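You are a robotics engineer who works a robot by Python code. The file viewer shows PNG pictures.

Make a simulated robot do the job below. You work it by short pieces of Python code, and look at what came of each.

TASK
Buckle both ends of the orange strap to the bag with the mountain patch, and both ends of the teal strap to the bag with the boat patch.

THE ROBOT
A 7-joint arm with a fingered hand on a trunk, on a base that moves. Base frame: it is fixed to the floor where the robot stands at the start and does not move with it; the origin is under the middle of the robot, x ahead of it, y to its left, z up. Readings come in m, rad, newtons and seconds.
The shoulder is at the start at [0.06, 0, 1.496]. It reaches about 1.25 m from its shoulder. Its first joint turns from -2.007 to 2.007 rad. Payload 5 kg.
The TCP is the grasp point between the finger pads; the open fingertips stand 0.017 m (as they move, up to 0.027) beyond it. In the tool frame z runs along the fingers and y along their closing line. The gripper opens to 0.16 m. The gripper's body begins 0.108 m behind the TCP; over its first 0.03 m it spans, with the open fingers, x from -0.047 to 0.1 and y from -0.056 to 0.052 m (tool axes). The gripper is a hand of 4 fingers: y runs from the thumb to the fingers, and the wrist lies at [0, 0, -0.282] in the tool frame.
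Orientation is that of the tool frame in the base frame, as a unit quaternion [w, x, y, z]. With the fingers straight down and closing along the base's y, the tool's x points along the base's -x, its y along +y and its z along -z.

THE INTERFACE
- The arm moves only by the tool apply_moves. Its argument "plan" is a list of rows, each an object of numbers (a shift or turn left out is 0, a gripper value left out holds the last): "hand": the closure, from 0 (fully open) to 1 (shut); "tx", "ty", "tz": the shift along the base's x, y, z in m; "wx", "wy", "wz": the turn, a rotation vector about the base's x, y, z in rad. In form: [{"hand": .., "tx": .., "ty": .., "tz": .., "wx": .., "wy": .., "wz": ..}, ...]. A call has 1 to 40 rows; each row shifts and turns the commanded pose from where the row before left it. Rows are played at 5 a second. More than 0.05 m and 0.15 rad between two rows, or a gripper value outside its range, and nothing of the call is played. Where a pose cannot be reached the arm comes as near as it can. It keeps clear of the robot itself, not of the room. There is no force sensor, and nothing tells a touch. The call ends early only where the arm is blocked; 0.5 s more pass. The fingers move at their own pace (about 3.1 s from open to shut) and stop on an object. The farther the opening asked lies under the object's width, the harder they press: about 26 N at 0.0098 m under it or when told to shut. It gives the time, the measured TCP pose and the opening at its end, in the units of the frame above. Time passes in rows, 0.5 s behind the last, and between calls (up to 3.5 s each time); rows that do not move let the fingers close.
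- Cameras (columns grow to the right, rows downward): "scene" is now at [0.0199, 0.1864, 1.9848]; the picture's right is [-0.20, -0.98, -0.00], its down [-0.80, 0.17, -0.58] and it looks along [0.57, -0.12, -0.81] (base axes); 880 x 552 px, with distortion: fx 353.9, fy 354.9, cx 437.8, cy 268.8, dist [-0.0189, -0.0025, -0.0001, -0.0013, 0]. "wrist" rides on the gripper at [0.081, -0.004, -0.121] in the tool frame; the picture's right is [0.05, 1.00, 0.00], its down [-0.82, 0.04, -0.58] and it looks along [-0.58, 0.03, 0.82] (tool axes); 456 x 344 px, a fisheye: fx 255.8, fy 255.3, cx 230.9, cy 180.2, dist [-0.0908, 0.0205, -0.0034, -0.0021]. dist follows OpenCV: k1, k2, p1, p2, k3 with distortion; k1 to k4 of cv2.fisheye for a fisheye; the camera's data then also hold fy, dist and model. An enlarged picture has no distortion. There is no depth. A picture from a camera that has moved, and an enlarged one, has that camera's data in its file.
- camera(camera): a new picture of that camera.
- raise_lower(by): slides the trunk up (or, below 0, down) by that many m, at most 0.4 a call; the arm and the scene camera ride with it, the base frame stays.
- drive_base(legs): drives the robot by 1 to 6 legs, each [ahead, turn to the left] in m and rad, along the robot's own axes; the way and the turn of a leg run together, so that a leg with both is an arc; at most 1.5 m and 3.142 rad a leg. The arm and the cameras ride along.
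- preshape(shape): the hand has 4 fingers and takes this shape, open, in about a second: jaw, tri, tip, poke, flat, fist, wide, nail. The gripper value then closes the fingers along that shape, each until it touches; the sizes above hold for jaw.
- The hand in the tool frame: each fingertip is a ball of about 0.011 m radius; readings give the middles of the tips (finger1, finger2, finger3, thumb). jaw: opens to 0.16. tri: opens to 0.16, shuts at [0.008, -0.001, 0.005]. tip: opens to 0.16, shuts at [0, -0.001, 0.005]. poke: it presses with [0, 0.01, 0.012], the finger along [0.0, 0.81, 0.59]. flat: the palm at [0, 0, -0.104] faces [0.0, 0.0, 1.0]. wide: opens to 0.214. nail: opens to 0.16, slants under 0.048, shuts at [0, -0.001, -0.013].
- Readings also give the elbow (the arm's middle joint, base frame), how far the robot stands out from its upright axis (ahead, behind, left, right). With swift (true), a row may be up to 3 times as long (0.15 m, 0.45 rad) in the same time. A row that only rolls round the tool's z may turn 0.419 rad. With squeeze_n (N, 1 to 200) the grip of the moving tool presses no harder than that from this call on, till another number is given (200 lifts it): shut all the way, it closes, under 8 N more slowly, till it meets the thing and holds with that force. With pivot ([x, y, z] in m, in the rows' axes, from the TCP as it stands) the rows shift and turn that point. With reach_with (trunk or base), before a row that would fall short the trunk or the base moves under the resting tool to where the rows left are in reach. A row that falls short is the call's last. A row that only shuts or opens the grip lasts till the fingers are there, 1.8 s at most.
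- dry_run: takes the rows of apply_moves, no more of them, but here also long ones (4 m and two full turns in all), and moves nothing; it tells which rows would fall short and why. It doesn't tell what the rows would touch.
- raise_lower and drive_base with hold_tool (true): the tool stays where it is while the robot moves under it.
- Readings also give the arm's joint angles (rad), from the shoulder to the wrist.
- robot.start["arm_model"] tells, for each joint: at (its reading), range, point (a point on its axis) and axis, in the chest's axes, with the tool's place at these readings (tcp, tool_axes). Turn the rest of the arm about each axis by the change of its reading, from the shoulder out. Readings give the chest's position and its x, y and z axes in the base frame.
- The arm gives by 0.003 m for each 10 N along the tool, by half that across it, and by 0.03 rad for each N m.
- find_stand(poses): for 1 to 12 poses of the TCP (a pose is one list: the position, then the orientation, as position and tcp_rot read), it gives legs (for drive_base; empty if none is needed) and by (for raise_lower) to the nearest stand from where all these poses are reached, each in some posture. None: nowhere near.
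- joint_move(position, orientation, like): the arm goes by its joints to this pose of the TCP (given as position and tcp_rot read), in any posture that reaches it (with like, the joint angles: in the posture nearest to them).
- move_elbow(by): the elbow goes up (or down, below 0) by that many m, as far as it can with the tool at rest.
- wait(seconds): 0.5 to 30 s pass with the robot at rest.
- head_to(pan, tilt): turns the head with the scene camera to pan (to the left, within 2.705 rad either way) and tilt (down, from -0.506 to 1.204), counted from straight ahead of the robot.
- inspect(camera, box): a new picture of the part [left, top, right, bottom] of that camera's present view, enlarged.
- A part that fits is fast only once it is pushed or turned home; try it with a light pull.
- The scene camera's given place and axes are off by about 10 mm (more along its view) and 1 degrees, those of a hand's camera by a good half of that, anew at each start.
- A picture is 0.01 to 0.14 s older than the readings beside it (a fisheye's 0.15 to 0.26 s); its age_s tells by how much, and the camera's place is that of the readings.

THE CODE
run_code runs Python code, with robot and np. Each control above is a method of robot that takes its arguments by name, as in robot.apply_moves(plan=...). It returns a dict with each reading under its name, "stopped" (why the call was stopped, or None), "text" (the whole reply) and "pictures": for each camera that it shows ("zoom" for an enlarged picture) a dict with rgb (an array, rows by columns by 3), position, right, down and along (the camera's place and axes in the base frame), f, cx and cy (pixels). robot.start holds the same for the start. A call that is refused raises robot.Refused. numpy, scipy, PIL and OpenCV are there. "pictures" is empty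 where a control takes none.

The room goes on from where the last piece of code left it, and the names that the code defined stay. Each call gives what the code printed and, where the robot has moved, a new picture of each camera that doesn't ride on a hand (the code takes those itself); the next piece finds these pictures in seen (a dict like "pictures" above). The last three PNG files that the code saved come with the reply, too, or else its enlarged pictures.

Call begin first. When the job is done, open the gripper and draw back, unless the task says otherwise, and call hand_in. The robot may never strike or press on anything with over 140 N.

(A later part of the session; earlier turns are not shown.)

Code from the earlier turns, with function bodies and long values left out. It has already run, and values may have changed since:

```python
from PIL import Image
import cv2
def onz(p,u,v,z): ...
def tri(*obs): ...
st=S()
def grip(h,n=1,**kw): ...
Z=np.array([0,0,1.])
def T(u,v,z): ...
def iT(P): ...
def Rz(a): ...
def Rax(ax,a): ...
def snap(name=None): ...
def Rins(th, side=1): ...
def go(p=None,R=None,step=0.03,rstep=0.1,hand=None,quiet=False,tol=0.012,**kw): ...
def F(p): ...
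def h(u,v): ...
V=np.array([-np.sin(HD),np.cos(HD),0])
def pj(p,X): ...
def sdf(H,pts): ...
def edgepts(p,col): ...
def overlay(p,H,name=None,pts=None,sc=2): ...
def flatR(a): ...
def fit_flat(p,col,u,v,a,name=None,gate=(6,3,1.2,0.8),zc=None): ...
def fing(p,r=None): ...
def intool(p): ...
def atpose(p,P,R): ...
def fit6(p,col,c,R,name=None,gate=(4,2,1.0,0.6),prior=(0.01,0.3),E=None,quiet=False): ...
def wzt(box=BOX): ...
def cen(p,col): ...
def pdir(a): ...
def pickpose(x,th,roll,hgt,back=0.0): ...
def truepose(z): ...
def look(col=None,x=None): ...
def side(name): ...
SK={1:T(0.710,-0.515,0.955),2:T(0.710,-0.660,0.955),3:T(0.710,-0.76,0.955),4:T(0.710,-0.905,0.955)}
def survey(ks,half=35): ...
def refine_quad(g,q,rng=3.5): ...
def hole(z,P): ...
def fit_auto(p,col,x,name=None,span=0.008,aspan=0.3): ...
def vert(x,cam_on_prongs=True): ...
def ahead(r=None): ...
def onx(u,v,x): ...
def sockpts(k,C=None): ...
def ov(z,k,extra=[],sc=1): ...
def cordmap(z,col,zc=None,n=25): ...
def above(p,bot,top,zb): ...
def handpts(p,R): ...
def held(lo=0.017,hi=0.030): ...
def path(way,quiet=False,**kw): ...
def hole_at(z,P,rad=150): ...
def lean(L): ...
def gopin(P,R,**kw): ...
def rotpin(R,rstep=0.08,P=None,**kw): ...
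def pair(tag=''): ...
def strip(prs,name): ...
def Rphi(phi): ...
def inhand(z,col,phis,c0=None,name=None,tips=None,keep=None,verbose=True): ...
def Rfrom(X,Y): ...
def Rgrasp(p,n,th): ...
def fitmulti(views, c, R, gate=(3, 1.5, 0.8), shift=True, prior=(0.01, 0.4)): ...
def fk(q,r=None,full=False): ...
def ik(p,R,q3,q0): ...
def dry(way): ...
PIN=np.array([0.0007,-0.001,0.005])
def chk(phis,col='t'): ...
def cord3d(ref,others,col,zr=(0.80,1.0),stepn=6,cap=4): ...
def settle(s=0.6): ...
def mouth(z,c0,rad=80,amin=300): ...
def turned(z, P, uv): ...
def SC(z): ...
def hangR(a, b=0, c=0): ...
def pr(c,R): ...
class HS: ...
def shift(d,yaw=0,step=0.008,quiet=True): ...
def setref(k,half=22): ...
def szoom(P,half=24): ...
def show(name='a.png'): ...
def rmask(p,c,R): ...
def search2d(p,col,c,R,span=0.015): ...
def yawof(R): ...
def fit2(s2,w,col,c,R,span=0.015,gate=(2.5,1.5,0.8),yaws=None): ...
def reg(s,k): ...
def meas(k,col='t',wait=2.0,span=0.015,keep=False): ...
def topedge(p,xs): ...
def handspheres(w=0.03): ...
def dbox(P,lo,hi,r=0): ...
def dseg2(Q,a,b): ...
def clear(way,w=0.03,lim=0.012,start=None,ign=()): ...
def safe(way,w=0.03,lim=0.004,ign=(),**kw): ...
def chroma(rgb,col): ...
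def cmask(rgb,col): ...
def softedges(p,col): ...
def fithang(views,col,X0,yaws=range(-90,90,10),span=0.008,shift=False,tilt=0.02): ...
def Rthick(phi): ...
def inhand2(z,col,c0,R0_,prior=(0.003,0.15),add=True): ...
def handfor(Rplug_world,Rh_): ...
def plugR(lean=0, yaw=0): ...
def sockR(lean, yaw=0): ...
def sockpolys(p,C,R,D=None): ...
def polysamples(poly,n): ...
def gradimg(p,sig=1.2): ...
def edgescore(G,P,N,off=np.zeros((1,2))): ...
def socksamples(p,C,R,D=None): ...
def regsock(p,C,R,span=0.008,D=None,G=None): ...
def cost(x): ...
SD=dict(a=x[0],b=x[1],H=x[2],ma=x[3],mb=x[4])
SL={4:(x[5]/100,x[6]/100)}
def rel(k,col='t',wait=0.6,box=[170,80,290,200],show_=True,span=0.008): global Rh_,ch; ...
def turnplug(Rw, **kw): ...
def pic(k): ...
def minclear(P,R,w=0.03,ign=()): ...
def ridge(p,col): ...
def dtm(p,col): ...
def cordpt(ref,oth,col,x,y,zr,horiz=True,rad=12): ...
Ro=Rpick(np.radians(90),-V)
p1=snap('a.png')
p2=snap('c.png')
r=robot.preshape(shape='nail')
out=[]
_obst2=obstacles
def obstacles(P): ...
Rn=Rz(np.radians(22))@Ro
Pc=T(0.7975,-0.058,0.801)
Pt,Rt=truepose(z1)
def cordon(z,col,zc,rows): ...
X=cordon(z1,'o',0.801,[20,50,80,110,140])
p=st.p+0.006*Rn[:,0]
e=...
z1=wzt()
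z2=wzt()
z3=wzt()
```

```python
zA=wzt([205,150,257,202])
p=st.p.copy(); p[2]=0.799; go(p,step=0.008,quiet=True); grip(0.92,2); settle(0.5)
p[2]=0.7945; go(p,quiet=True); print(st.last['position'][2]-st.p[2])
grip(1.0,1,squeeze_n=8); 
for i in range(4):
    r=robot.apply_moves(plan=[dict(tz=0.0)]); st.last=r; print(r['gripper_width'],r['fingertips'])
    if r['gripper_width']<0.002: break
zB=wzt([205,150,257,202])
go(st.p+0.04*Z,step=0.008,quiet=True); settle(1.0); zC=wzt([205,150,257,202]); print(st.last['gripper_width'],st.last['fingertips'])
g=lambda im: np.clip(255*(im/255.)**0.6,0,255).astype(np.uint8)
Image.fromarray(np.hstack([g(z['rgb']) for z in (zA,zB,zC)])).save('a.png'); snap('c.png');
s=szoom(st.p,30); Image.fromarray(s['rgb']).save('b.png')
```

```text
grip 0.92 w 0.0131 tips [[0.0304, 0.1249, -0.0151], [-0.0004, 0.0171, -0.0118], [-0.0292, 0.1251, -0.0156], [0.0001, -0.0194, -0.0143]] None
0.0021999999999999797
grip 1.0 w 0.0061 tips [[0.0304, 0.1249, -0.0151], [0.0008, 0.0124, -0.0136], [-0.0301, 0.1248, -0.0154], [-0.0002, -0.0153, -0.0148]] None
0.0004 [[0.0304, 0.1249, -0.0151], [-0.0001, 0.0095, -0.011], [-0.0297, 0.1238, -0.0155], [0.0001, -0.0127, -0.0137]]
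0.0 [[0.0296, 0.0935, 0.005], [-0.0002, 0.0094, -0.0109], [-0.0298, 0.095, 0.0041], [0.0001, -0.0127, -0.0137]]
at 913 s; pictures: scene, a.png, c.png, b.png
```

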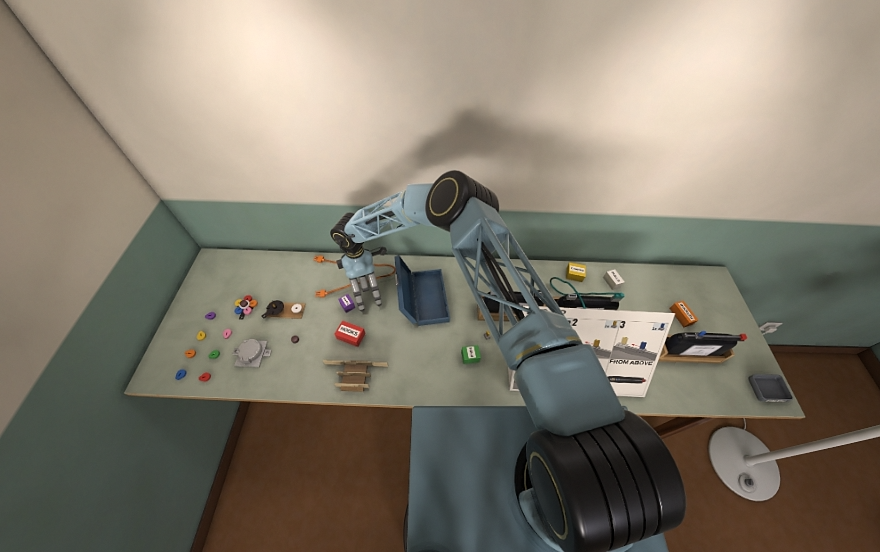

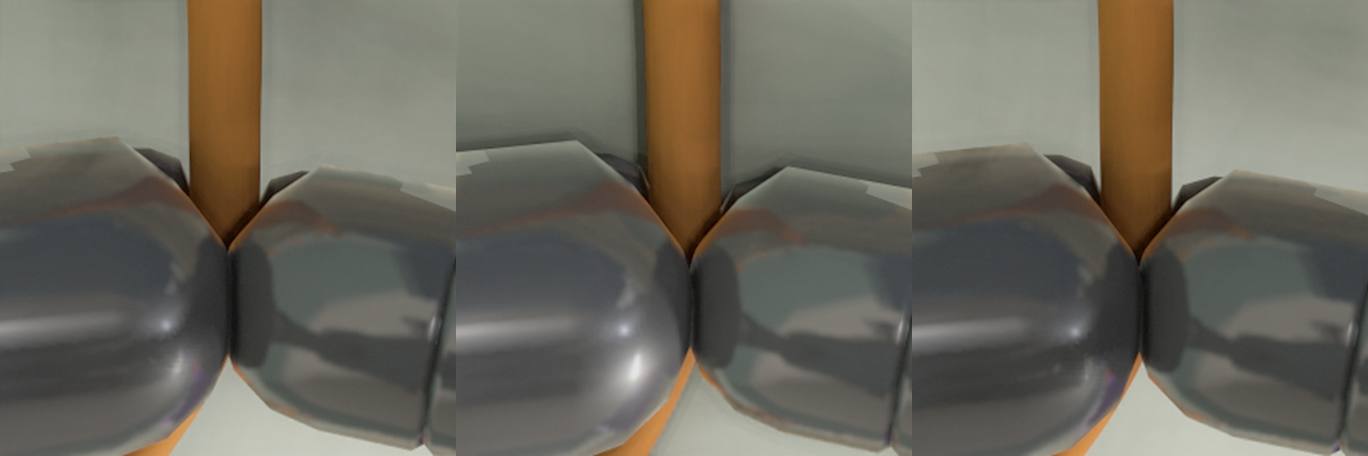

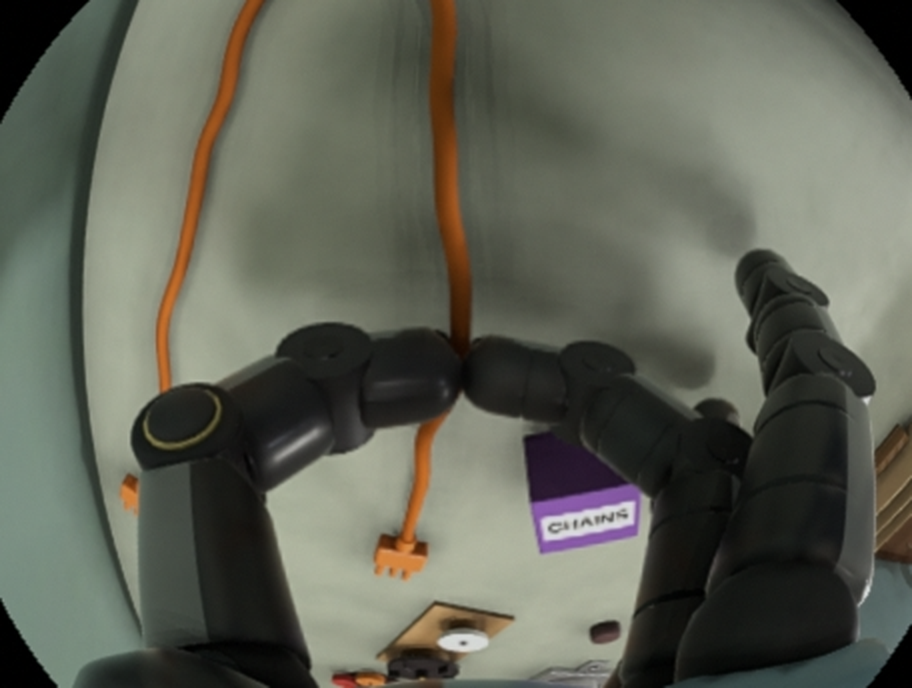

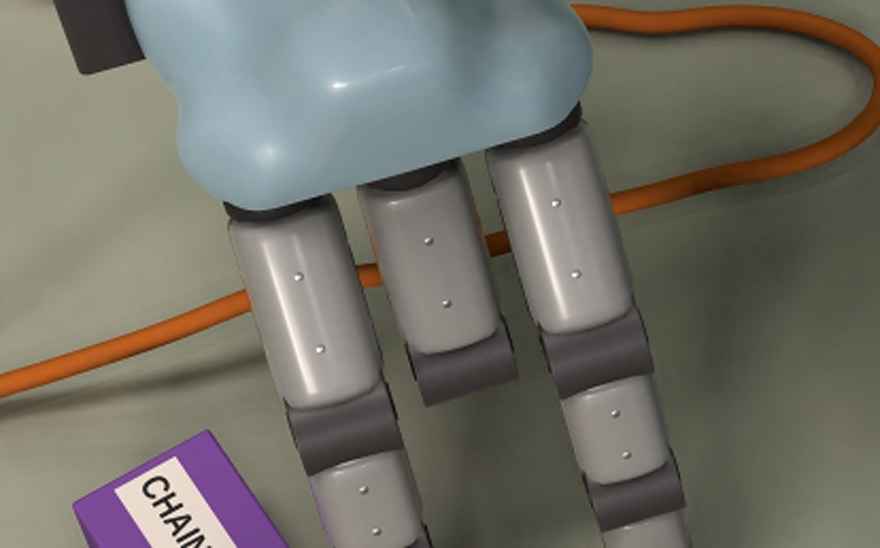

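```python
def sep(): t=np.array(st.last['fingertips']); return np.linalg.norm(t[1]-t[3])
out=[]
for P in [T(0.812,-0.035,0.89),T(0.83,-0.01,0.98),T(0.84,0.02,1.12),T(0.845,0.05,1.27)]:
    go(P,step=0.012,quiet=True); settle(0.5); w=snap(); out.append(w['rgb']); print(round(sep(),4))
    if sep()<0.0195: break
Image.fromarray(np.hstack(out)).save('a.png'); settle(1.0)
s=szoom(T(0.84,0.05,1.05),100); Image.fromarray(s['rgb']).save('b.png')
```

```text
0.0223
0.0223
0.0223
0.0223
at 927 s; pictures: scene, a.png, b.png
```

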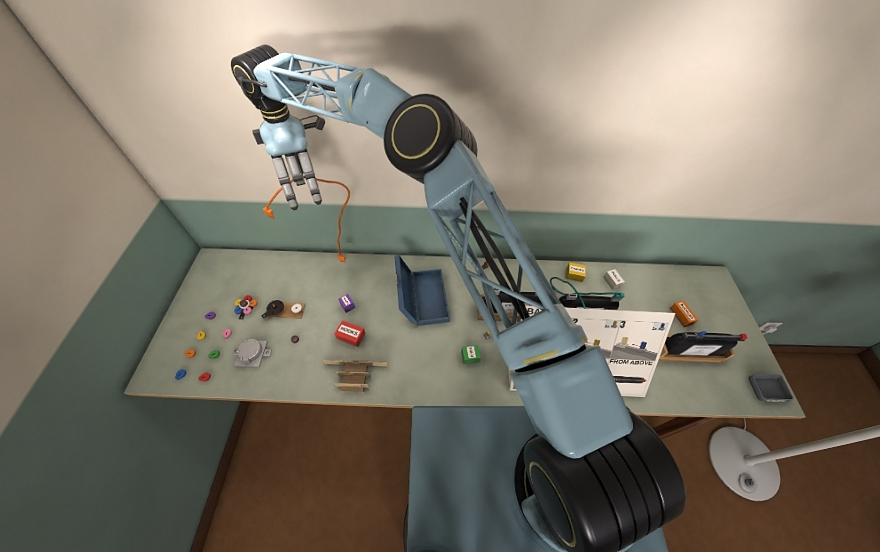

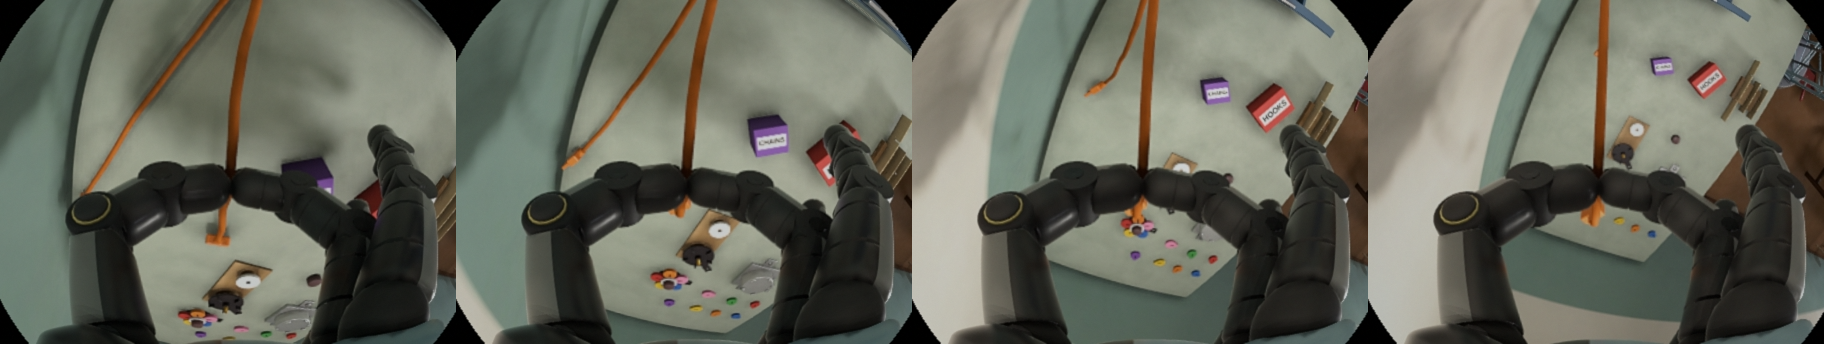

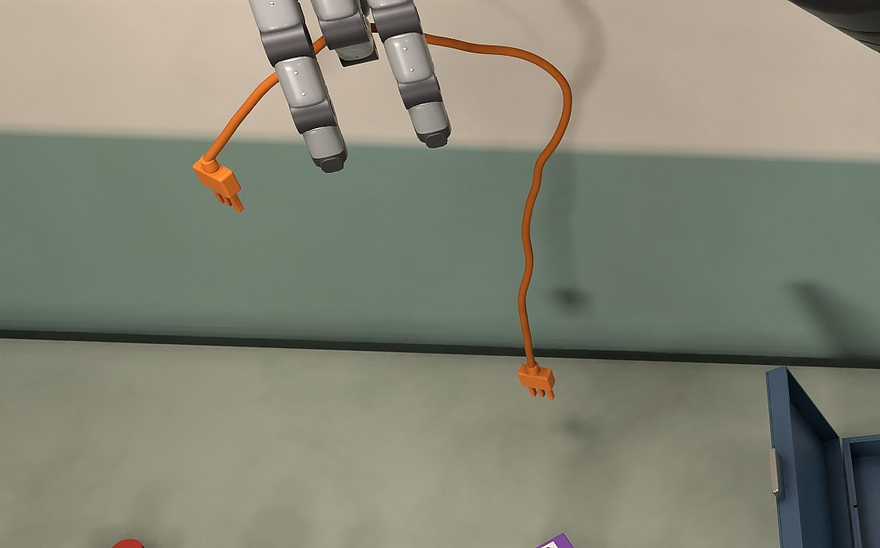

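```python
yws=(-210,-195,-180,-165,-150,-135,-120,-90,-60,-45,-30,-15,0,15,30,60,90)
print('v u',yws)
for v in (-0.49,-0.52,-0.545,-0.57,-0.595,-0.62):
    for u in (0.625,0.645,0.66):
        row=[]
        for yw in yws:
            best=max(min(minclear(T(u,v,0.91)+dz*R[:,2],R)[0] for dz in (0,-0.03,-0.06)) for R in [Rax(V,np.radians(th))@Rz(np.radians(yw))@Rins(0) for th in (0,8,15)])
            row.append(round(best*1000))
        print(v,u,' '.join('%3d'%x for x in row))
dry([(T(0.80,0.03,1.40),Rn),(T(0.76,-0.50,1.40),Rz(np.radians(-20))@Rins(0)),(T(0.77,-0.60,1.25),Rins(0)),(T(0.77,-0.58,0.94),Rins(0))])
```

```text
v u (-210, -195, -180, -165, -150, -135, -120, -90, -60, -45, -30, -15, 0, 15, 30, 60, 90)
-0.49 0.625  32  43  39  29  23   4  -4   1  -8   6  -5  15  16 -12 -25 -23 -25
-0.49 0.645  32  35  26  16   6  -6 -16  -5   3   7   7  20  -1 -25 -25 -31  -7
-0.49 0.66  22  20  11   1  -8 -16 -20 -10   9   9  20   9 -16 -30 -21 -22 -11
-0.52 0.625  17  23  31  12  -1  -4  -3  -5 -10  -7 -10   2   7 -12 -25 -23 -25
-0.52 0.645  14  21  23  11  -4  -8  -8 -16  -7  -5   7   7  -1 -25 -25 -31 -15
-0.52 0.66   2   9  11   1 -12 -16 -20 -22 -17  -8   2   9 -16 -30 -21 -22 -26
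-0.545 0.625  -2   9  10  -3  -4  -4  -3 -12 -10 -10 -10  -8  -1 -12 -25 -23 -25
-0.545 0.645  -1   9   9  -4  -4  -8  -8 -12 -15 -12  -3   2  -1 -25 -25 -31 -13
-0.545 0.66  -8   2   6  -6 -12 -16 -20 -22 -20 -15  -7   3 -16 -30 -21 -22 -26
-0.57 0.625 -23  -1  -4  -3  -5  -4  -5 -12 -13 -12 -12 -13   5  -5 -25 -23 -25
-0.57 0.645 -24  -9  -7  -5  -4  -8  -8 -12 -12 -13 -10  -4  -1 -25 -25 -31 -13
-0.57 0.66 -11  -9  -3  -6 -12 -16 -20 -22 -20 -16 -12   2 -16 -30 -11 -22 -26
-0.595 0.625 -26  -9  -6  -7 -13  -4 -14 -12 -13 -12 -10  10  15  -4 -25 -23 -25
-0.595 0.645 -24 -26  -7  -5  -7 -12 -12 -12 -12 -12  -4  13   5 -18 -25 -25 -13
-0.595 0.66 -11 -29 -17  -8 -16 -16 -20 -22 -20 -15  -7   2  -5 -19 -11 -22 -26
-0.62 0.625 -26 -16  -6  -7 -13 -13 -14 -15 -14 -12 -10  14   7  -8 -10 -23 -25
-0.62 0.645 -24 -26  -8  -5  -7 -14 -15 -15 -14 -12   2  13  -9  -7 -13  -8 -13
-0.62 0.66 -16 -29 -17  -6 -15 -16 -20 -22 -20 -15  -7   2 -18  -3 -17 -22 -26
6 every row is in reach
fingertips at the last pose, as now bent (base frame): [[0.929, -0.481, 0.934], [0.881, -0.405, 0.95], [0.871, -0.496, 0.935], [0.876, -0.384, 0.953]]
at 927 s; pictures: scene
```

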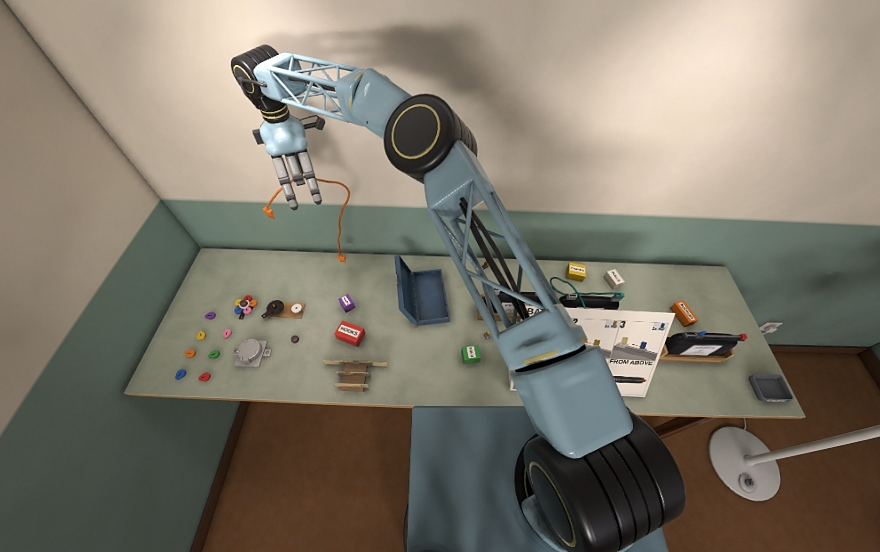

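```python
import inspect as _i
print(sep(), iT(st.p))
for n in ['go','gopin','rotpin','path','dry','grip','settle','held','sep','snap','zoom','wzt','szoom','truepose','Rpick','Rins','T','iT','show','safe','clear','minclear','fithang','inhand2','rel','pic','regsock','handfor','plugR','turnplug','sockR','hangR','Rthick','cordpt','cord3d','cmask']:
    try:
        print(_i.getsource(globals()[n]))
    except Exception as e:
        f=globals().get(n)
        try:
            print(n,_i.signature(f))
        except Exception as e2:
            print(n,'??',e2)
```

```text
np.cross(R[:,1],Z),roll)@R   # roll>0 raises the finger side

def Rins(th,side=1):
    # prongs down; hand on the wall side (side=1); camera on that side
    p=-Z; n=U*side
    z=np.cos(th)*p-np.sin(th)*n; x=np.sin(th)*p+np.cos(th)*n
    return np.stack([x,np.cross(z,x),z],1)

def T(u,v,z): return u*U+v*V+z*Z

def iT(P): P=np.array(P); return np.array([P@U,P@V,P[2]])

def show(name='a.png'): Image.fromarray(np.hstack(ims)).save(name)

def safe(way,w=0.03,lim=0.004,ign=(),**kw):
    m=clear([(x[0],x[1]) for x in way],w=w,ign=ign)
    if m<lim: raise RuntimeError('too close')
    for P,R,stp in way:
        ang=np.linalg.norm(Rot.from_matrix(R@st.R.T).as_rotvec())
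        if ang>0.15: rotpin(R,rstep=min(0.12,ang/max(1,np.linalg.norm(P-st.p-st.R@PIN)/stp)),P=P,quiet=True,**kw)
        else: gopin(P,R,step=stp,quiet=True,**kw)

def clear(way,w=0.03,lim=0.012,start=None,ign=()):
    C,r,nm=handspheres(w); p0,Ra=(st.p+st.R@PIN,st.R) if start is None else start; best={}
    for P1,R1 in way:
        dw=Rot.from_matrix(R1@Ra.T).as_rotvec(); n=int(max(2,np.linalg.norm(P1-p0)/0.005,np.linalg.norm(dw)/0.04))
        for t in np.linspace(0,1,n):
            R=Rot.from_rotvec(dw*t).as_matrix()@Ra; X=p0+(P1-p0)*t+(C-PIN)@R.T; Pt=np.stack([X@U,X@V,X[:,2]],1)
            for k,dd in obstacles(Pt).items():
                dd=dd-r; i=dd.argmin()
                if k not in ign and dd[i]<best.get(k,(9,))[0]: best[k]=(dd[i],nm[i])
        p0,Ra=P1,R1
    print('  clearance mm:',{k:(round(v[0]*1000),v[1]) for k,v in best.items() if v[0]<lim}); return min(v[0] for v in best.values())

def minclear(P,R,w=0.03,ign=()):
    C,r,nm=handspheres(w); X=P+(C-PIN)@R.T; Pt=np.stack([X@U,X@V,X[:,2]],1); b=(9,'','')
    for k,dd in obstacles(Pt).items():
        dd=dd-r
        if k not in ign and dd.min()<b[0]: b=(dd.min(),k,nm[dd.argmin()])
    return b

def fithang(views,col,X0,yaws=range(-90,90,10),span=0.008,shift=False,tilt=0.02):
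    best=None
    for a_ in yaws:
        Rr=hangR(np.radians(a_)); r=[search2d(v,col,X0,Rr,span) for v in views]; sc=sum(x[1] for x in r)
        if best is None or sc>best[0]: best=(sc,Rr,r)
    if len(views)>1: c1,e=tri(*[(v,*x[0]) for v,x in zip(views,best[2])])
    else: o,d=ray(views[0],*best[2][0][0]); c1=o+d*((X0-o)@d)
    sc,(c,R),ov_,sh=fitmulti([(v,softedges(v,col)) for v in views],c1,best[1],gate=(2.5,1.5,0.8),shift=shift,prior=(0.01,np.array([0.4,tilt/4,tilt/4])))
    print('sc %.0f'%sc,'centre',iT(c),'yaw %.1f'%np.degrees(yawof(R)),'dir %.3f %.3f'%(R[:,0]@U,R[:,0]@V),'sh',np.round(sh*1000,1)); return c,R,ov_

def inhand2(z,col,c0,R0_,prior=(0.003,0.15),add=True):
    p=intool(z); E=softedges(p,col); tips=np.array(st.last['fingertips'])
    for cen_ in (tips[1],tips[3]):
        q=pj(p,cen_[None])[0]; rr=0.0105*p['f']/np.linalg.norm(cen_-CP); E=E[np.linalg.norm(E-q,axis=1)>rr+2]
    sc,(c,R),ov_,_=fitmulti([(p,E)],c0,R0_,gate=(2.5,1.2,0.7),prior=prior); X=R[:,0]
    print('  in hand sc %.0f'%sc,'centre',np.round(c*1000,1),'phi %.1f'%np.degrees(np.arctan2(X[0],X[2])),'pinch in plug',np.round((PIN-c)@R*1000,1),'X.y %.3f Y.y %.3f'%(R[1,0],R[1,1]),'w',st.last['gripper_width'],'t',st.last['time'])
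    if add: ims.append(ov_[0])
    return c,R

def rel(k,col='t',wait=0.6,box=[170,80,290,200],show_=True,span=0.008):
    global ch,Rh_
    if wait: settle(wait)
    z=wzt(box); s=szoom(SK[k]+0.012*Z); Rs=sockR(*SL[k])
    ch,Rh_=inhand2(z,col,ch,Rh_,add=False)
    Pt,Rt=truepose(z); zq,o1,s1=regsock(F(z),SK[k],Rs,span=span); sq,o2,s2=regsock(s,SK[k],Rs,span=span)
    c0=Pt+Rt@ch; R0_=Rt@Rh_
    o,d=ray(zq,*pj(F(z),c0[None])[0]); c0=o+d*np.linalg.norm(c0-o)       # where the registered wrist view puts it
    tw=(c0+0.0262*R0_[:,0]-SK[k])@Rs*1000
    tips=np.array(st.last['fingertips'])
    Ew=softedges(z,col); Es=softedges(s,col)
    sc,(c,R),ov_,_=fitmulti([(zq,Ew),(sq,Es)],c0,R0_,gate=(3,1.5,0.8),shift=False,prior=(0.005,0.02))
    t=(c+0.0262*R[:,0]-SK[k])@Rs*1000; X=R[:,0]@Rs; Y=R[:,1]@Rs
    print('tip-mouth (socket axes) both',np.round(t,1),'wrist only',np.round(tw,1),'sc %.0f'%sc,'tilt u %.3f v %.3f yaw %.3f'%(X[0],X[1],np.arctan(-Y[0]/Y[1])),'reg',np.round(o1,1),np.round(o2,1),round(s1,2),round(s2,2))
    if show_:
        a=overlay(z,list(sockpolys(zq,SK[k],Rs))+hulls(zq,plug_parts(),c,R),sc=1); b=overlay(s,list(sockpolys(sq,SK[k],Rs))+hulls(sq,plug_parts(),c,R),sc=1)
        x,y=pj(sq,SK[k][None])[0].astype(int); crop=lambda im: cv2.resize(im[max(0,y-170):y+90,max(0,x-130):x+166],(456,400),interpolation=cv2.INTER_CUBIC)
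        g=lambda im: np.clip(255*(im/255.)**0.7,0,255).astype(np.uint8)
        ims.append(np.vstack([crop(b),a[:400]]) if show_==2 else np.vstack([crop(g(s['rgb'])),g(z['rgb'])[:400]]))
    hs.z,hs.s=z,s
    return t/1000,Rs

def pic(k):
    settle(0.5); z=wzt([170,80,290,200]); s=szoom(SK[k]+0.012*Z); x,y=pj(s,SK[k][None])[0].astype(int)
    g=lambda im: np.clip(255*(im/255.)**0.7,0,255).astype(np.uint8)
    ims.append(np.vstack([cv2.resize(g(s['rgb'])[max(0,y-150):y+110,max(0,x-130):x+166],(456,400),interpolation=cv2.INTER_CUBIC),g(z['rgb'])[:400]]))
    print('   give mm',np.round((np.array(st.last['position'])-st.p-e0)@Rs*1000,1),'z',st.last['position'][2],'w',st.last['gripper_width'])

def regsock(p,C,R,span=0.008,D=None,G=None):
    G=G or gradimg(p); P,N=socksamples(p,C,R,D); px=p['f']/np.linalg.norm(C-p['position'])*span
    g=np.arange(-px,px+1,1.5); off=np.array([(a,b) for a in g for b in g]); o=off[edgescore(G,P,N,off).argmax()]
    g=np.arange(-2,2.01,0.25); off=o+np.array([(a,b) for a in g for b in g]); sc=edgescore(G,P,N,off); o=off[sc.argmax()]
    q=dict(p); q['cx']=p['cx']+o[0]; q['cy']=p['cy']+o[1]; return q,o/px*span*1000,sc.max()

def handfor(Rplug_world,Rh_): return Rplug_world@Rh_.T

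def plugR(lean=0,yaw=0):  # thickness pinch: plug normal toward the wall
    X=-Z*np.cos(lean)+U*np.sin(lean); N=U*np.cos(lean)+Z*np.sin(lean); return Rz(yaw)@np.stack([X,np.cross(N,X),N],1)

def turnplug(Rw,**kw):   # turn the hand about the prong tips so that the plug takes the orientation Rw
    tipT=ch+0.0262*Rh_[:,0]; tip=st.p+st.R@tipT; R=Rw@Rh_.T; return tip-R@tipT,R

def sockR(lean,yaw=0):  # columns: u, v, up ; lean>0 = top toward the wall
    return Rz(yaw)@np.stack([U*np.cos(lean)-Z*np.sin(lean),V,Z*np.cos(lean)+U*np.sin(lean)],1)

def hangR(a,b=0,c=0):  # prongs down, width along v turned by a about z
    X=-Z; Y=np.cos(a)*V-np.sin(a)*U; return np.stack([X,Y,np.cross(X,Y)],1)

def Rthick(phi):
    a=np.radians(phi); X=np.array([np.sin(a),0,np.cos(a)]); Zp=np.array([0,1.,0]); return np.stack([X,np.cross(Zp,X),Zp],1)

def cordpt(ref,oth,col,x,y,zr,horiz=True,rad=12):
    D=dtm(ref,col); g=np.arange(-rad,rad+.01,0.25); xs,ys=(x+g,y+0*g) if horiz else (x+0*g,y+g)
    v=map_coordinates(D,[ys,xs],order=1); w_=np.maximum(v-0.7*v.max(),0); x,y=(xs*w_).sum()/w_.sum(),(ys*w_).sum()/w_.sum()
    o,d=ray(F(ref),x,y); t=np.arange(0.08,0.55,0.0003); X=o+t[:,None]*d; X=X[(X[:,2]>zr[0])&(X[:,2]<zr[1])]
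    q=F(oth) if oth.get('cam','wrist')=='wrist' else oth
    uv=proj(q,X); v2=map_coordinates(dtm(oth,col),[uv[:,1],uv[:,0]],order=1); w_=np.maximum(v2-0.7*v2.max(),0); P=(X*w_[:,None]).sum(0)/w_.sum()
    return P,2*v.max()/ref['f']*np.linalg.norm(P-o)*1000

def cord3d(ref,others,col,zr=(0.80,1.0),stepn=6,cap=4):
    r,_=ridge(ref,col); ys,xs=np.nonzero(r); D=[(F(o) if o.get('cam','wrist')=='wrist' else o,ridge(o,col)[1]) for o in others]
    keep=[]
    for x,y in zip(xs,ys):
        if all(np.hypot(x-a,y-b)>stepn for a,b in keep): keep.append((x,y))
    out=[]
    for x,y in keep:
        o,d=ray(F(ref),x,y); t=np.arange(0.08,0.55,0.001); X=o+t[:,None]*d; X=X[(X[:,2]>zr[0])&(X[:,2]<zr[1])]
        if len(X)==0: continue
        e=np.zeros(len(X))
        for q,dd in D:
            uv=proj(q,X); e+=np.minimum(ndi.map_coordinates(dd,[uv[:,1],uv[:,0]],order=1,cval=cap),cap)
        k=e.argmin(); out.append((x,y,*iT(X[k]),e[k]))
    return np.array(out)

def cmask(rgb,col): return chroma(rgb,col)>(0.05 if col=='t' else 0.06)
at 927 s; pictures: none, as the robot has not moved
```

```python
print(sep(), iT(st.p))
```

```text
0.02227868936899117 [0.845 0.05  1.27 ]
at 927 s; pictures: none, as the robot has not moved
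```

```python
s=robot.camera(camera='scene')['pictures']['scene']; Image.fromarray(s['rgb']).resize((1760,1104),Image.BICUBIC).save('s.png')
w=robot.camera(camera='wrist')['pictures']['wrist']; Image.fromarray(w['rgb']).resize((912,688),Image.BICUBIC).save('w.png')
print(SD,PIN,SK,SL)
```

```text
{'a': np.float64(13.345996729872969), 'b': np.float64(5.9813094053342875), 'H': np.float64(22.70710355630588), 'ma': np.float64(10.129220737137112), 'mb': np.float64(2.6426465029928363)} [ 0.0007 -0.001   0.005 ] {1: array([ 0.8048, -0.348 ,  0.9613]), 2: array([ 0.8361, -0.4863,  0.961 ]), 3: array([ 0.8467, -0.5901,  0.955 ]), 4: array([ 0.8785, -0.7284,  0.955 ])} {4: (np.float64(-0.11243799251335572), np.float64(0.004457708546078375))}
at 927 s; pictures: s.png, w.png
```

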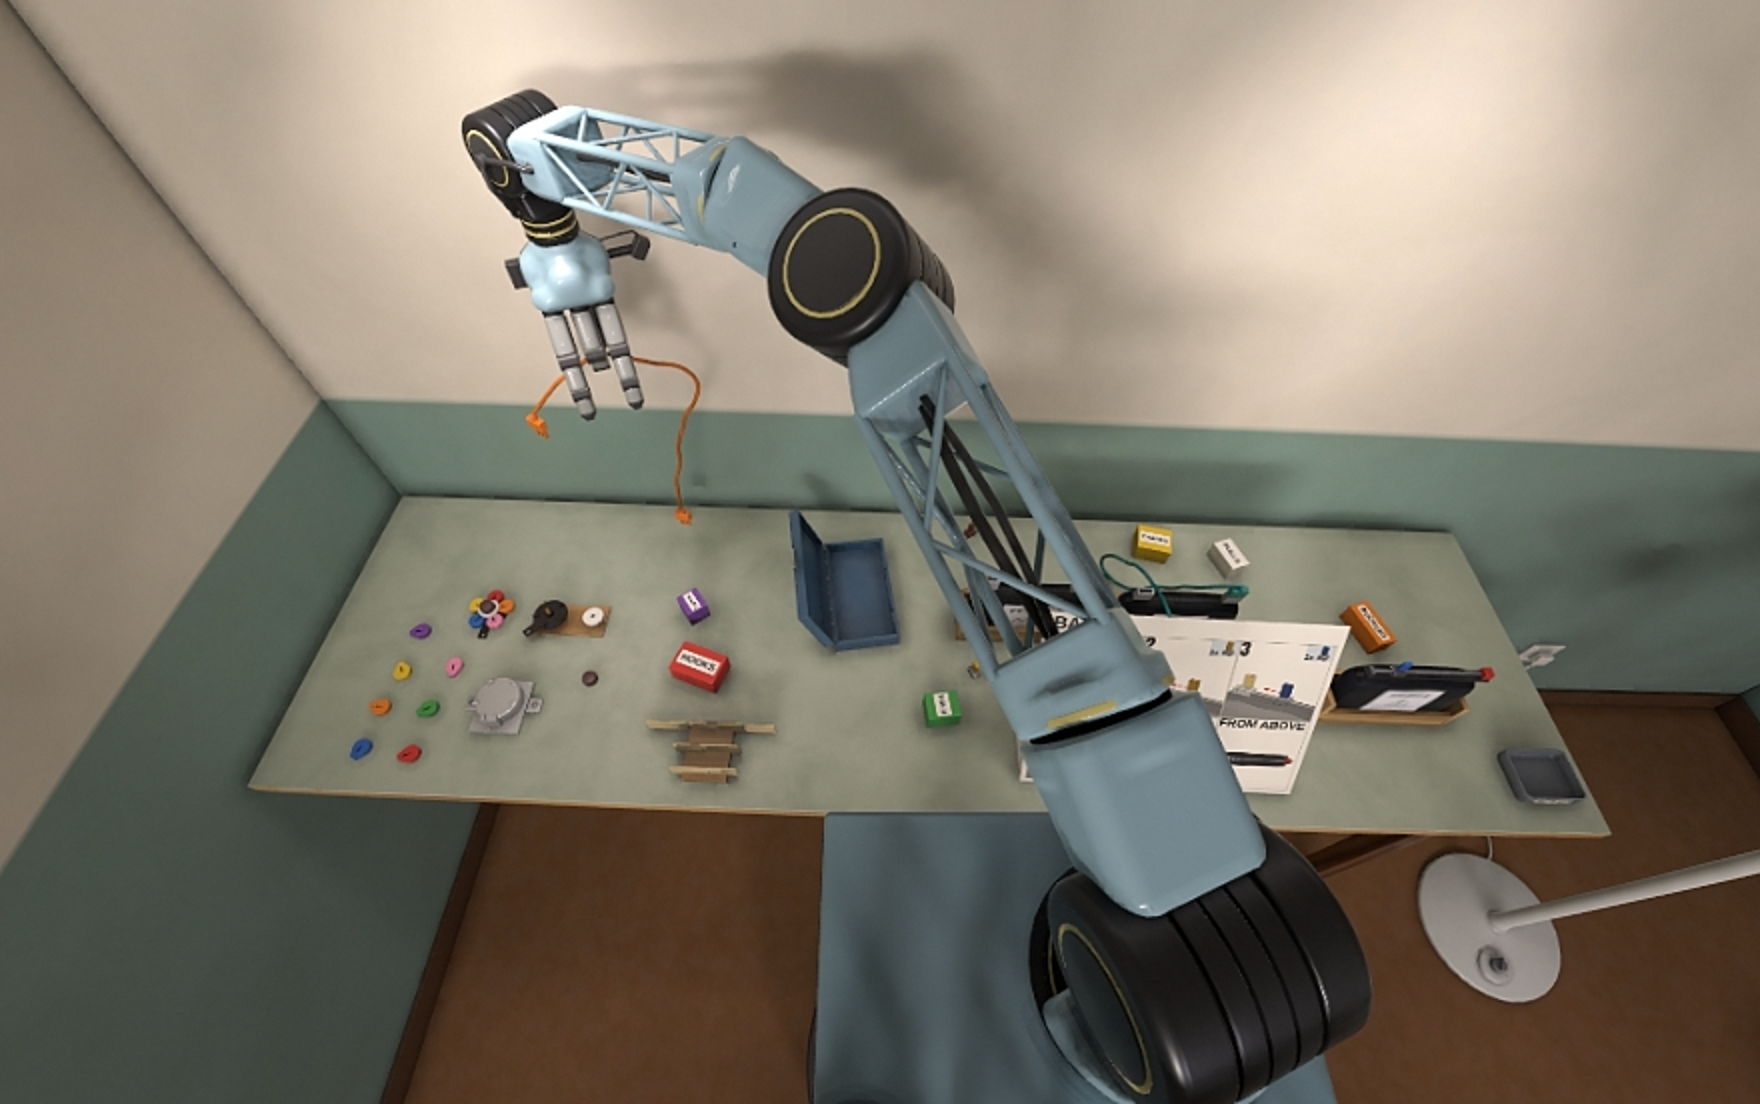

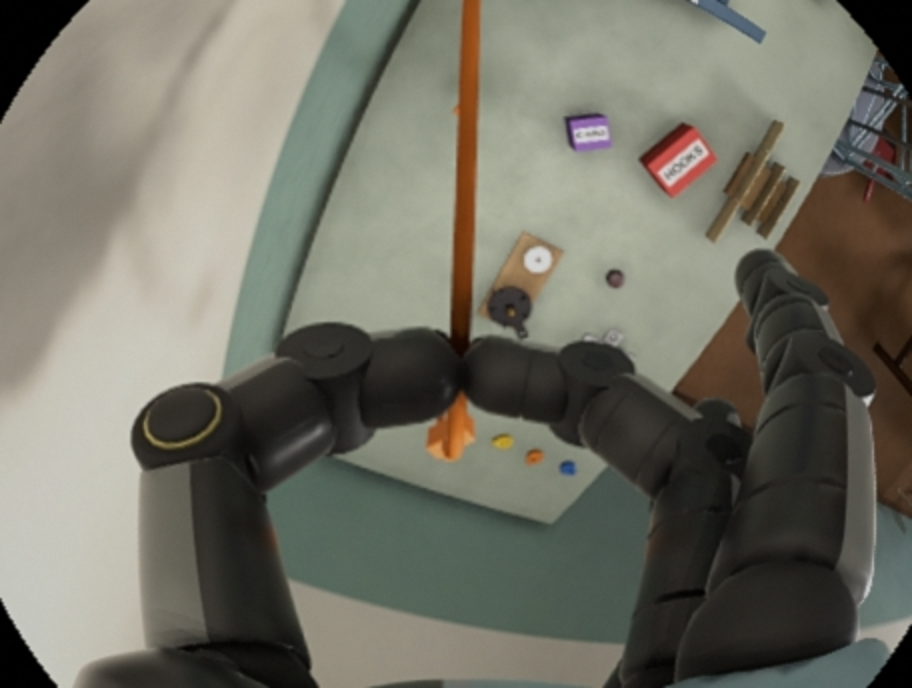

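```python
Rn=st.R.copy()
R20=Rz(np.radians(20))@Rins(0)
way=[(T(0.81,0.05,1.41),Rn),(T(0.81,-0.33,1.41),Rz(np.radians(-25))@Rins(0)),(T(0.82,-0.345,1.41),R20),(T(0.825,-0.345,1.25),R20),(T(0.74,-0.55,0.97),Rz(np.radians(32))@Rins(0))]
r=dry(way)
if 'short' not in r['text'] or 'none' in r['text'].lower():
    pass
```

```text
7 every row is in reach
fingertips at the last pose, as now bent (base frame): [[0.93, -0.419, 0.964], [0.849, -0.38, 0.98], [0.889, -0.462, 0.965], [0.834, -0.364, 0.983]]
at 927 s; pictures: scene
```

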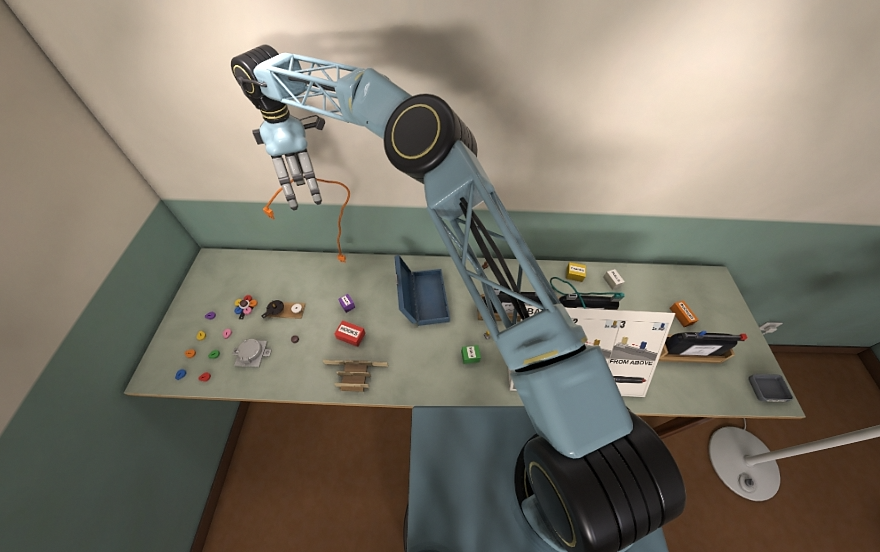

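```python
go(way[0][0],way[0][1],step=0.015,quiet=True); print(sep())
go(way[1][0],way[1][1],step=0.015,rstep=0.05,quiet=True); print(sep())
go(way[2][0],way[2][1],step=0.015,rstep=0.05); print(sep())
settle(2.0)
s=robot.camera(camera='scene')['pictures']['scene']; Image.fromarray(s['rgb']).resize((1760,1104),Image.BICUBIC).save('s.png')
w=snap('w.png')
```

```text
0.0225302019520465
0.0225302019520465
t 938.4 pos [ 0.8751 -0.1588  1.4081] err mm [-0.7 -2.8 -1.9] rot err [ 0.005 -0.003 -0.003] w 0.0 q [ 0.55  0.93  1.42  1.54  2.22 -1.47 -0.98] 
0.0225302019520465
at 940 s; pictures: scene, s.png, w.png
```

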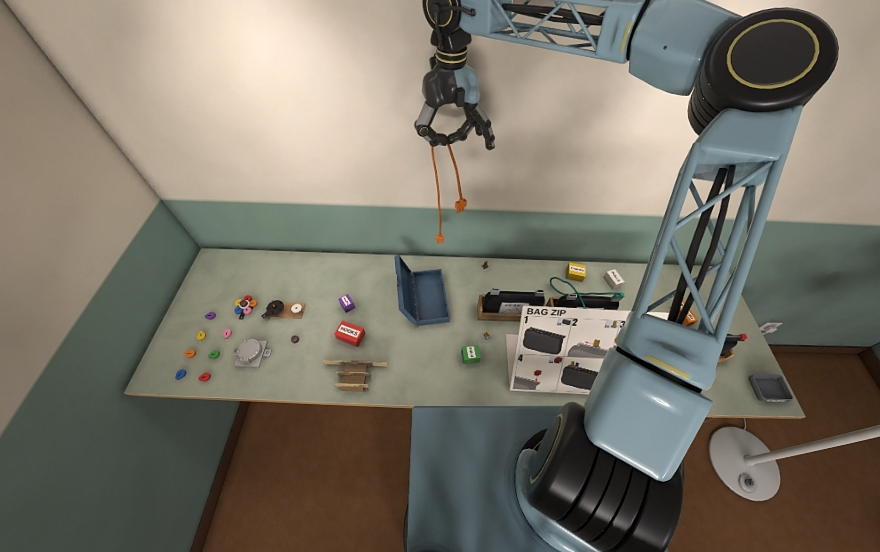

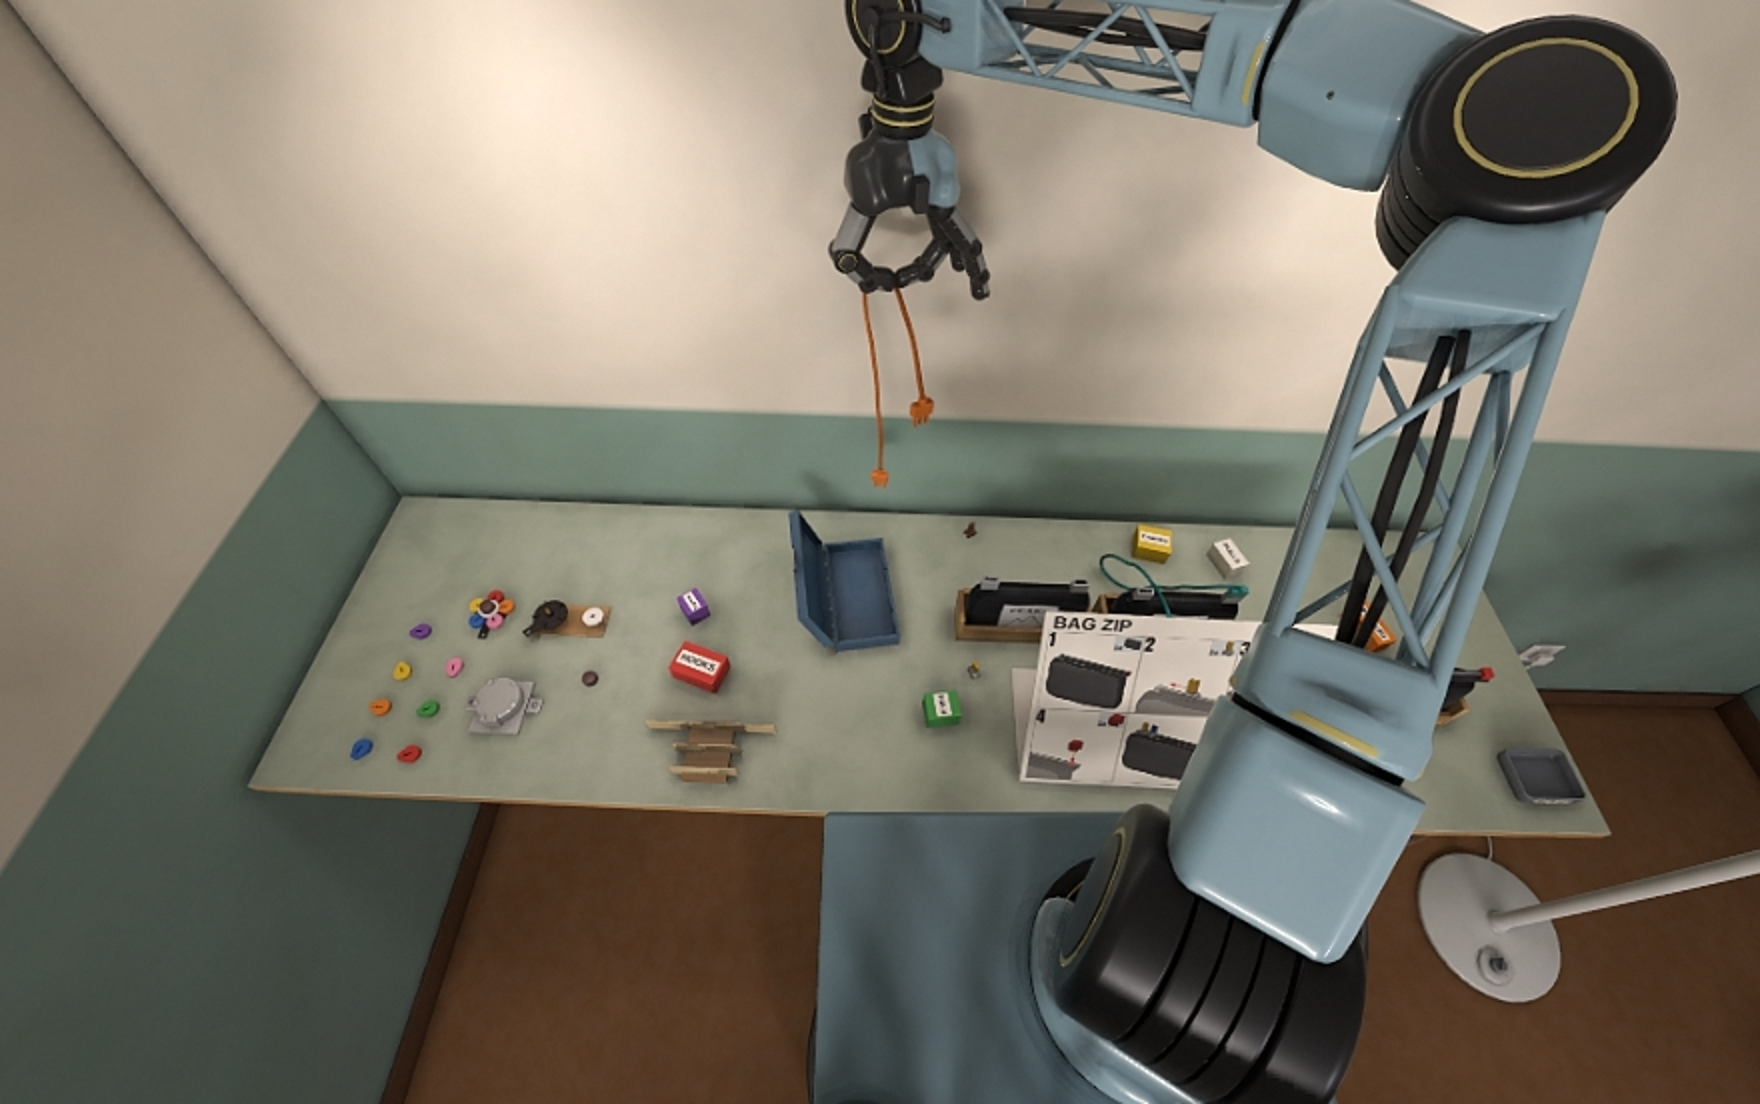

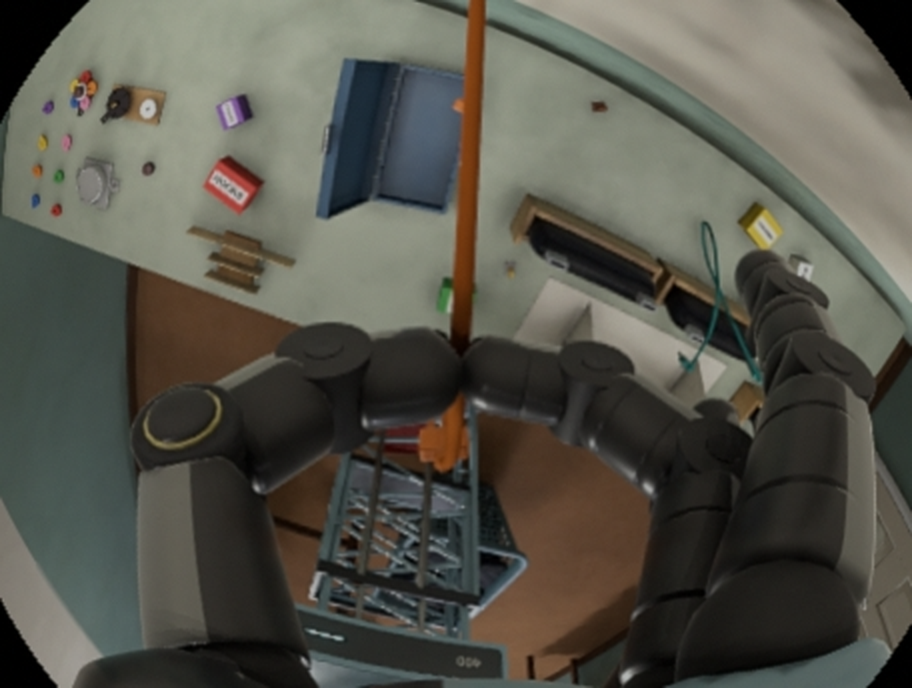

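```python
sq=SC(s) 
A,e=tri((F(w),*h(466,106)),(sq,*h(880,478))); B,e2=tri((F(w),*h(443,443)),(sq,*h(921,408)))
print(iT(A),e,iT(B),e2)
ims=[]
z=szoom(B,22); ims.append(cv2.resize(z['rgb'],(730,456)))
zw=wzt([190,180,270,260]); ims.append(cv2.resize(zw['rgb'],(456,456)))
show()
for nm,(x,y) in dict(brown=(970,529),boxBR=(885,540),boxFR=(899,642),rings=(941,715),slider=(974,671),cradleL=(957,636)).items():
    print(nm,iT(onz(sq,*h(x,y),0.835 if nm in('boxBR',) else 0.805)))
```

```text
[ 0.8461 -0.3316  1.0388] [0.0004, 0.0004] [ 0.7072 -0.3783  1.3275] [0.0, 0.0]
brown [ 0.9234 -0.5095  0.805 ]
boxBR [ 0.8699 -0.3442  0.835 ]
boxFR [ 0.6743 -0.373   0.805 ]
rings [ 0.5436 -0.4427  0.805 ]
slider [ 0.6234 -0.5009  0.805 ]
cradleL [ 0.6892 -0.4746  0.805 ]
at 940 s; pictures: a.png
```

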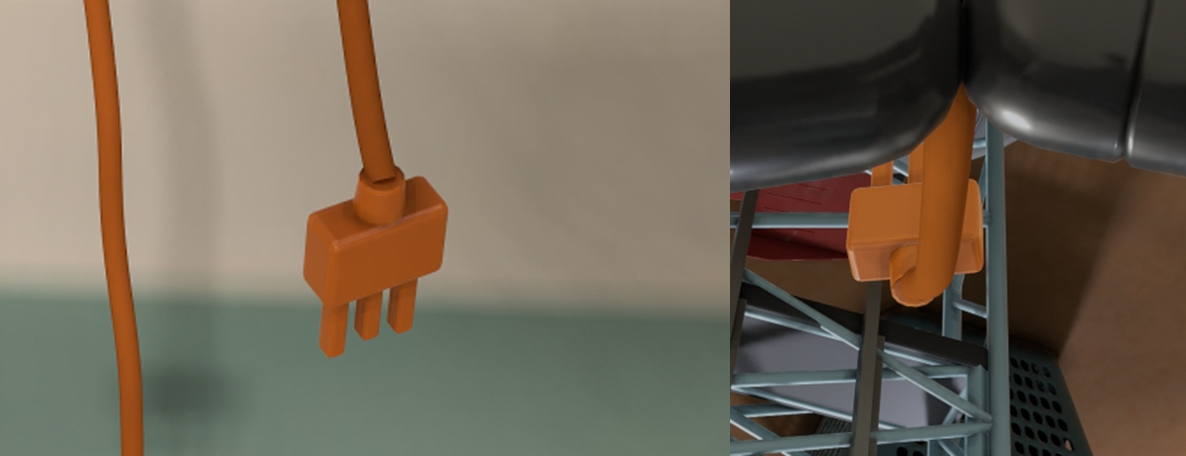

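```python
Rt_=Rins(np.radians(-20))
P1=T(0.89,-0.305,1.27)
r=dry([(P1,Rt_),(T(0.89,-0.305,1.15),Rt_),(T(0.80,-0.47,1.05),Rz(np.radians(35))@Rins(0))])
clear([(P1+Rt_@PIN,Rt_)],w=0.0,lim=0.05)
if 'every row is in reach' in r['text']:
    go(T(0.89,-0.305,1.38),Rt_,step=0.012,rstep=0.04,quiet=True)
    go(P1,Rt_,step=0.012); settle(2.0); print(sep())
    s=SC(robot.camera(camera='scene')['pictures']['scene']); Image.fromarray(s['rgb'][100:380,330:680]).resize((1400,1120),Image.BICUBIC).save('s.png')
    w=snap('w.png')
```

```text
3 every row is in reach
fingertips at the last pose, as now bent (base frame): [[0.973, -0.325, 1.044], [0.89, -0.29, 1.06], [0.933, -0.37, 1.045], [0.873, -0.276, 1.062]]
  clearance mm: {'wall': (27, 'cam')}
t 946.1 pos [ 0.9354 -0.1028  1.2683] err mm [ 0.1 -1.2 -1.7] rot err [-0.002 -0.007  0.003] w 0.0 q [ 0.43  0.95  1.16  1.71  1.82 -1.   -0.36] 
0.0225302019520465
at 948 s; pictures: scene, s.png, w.png
```

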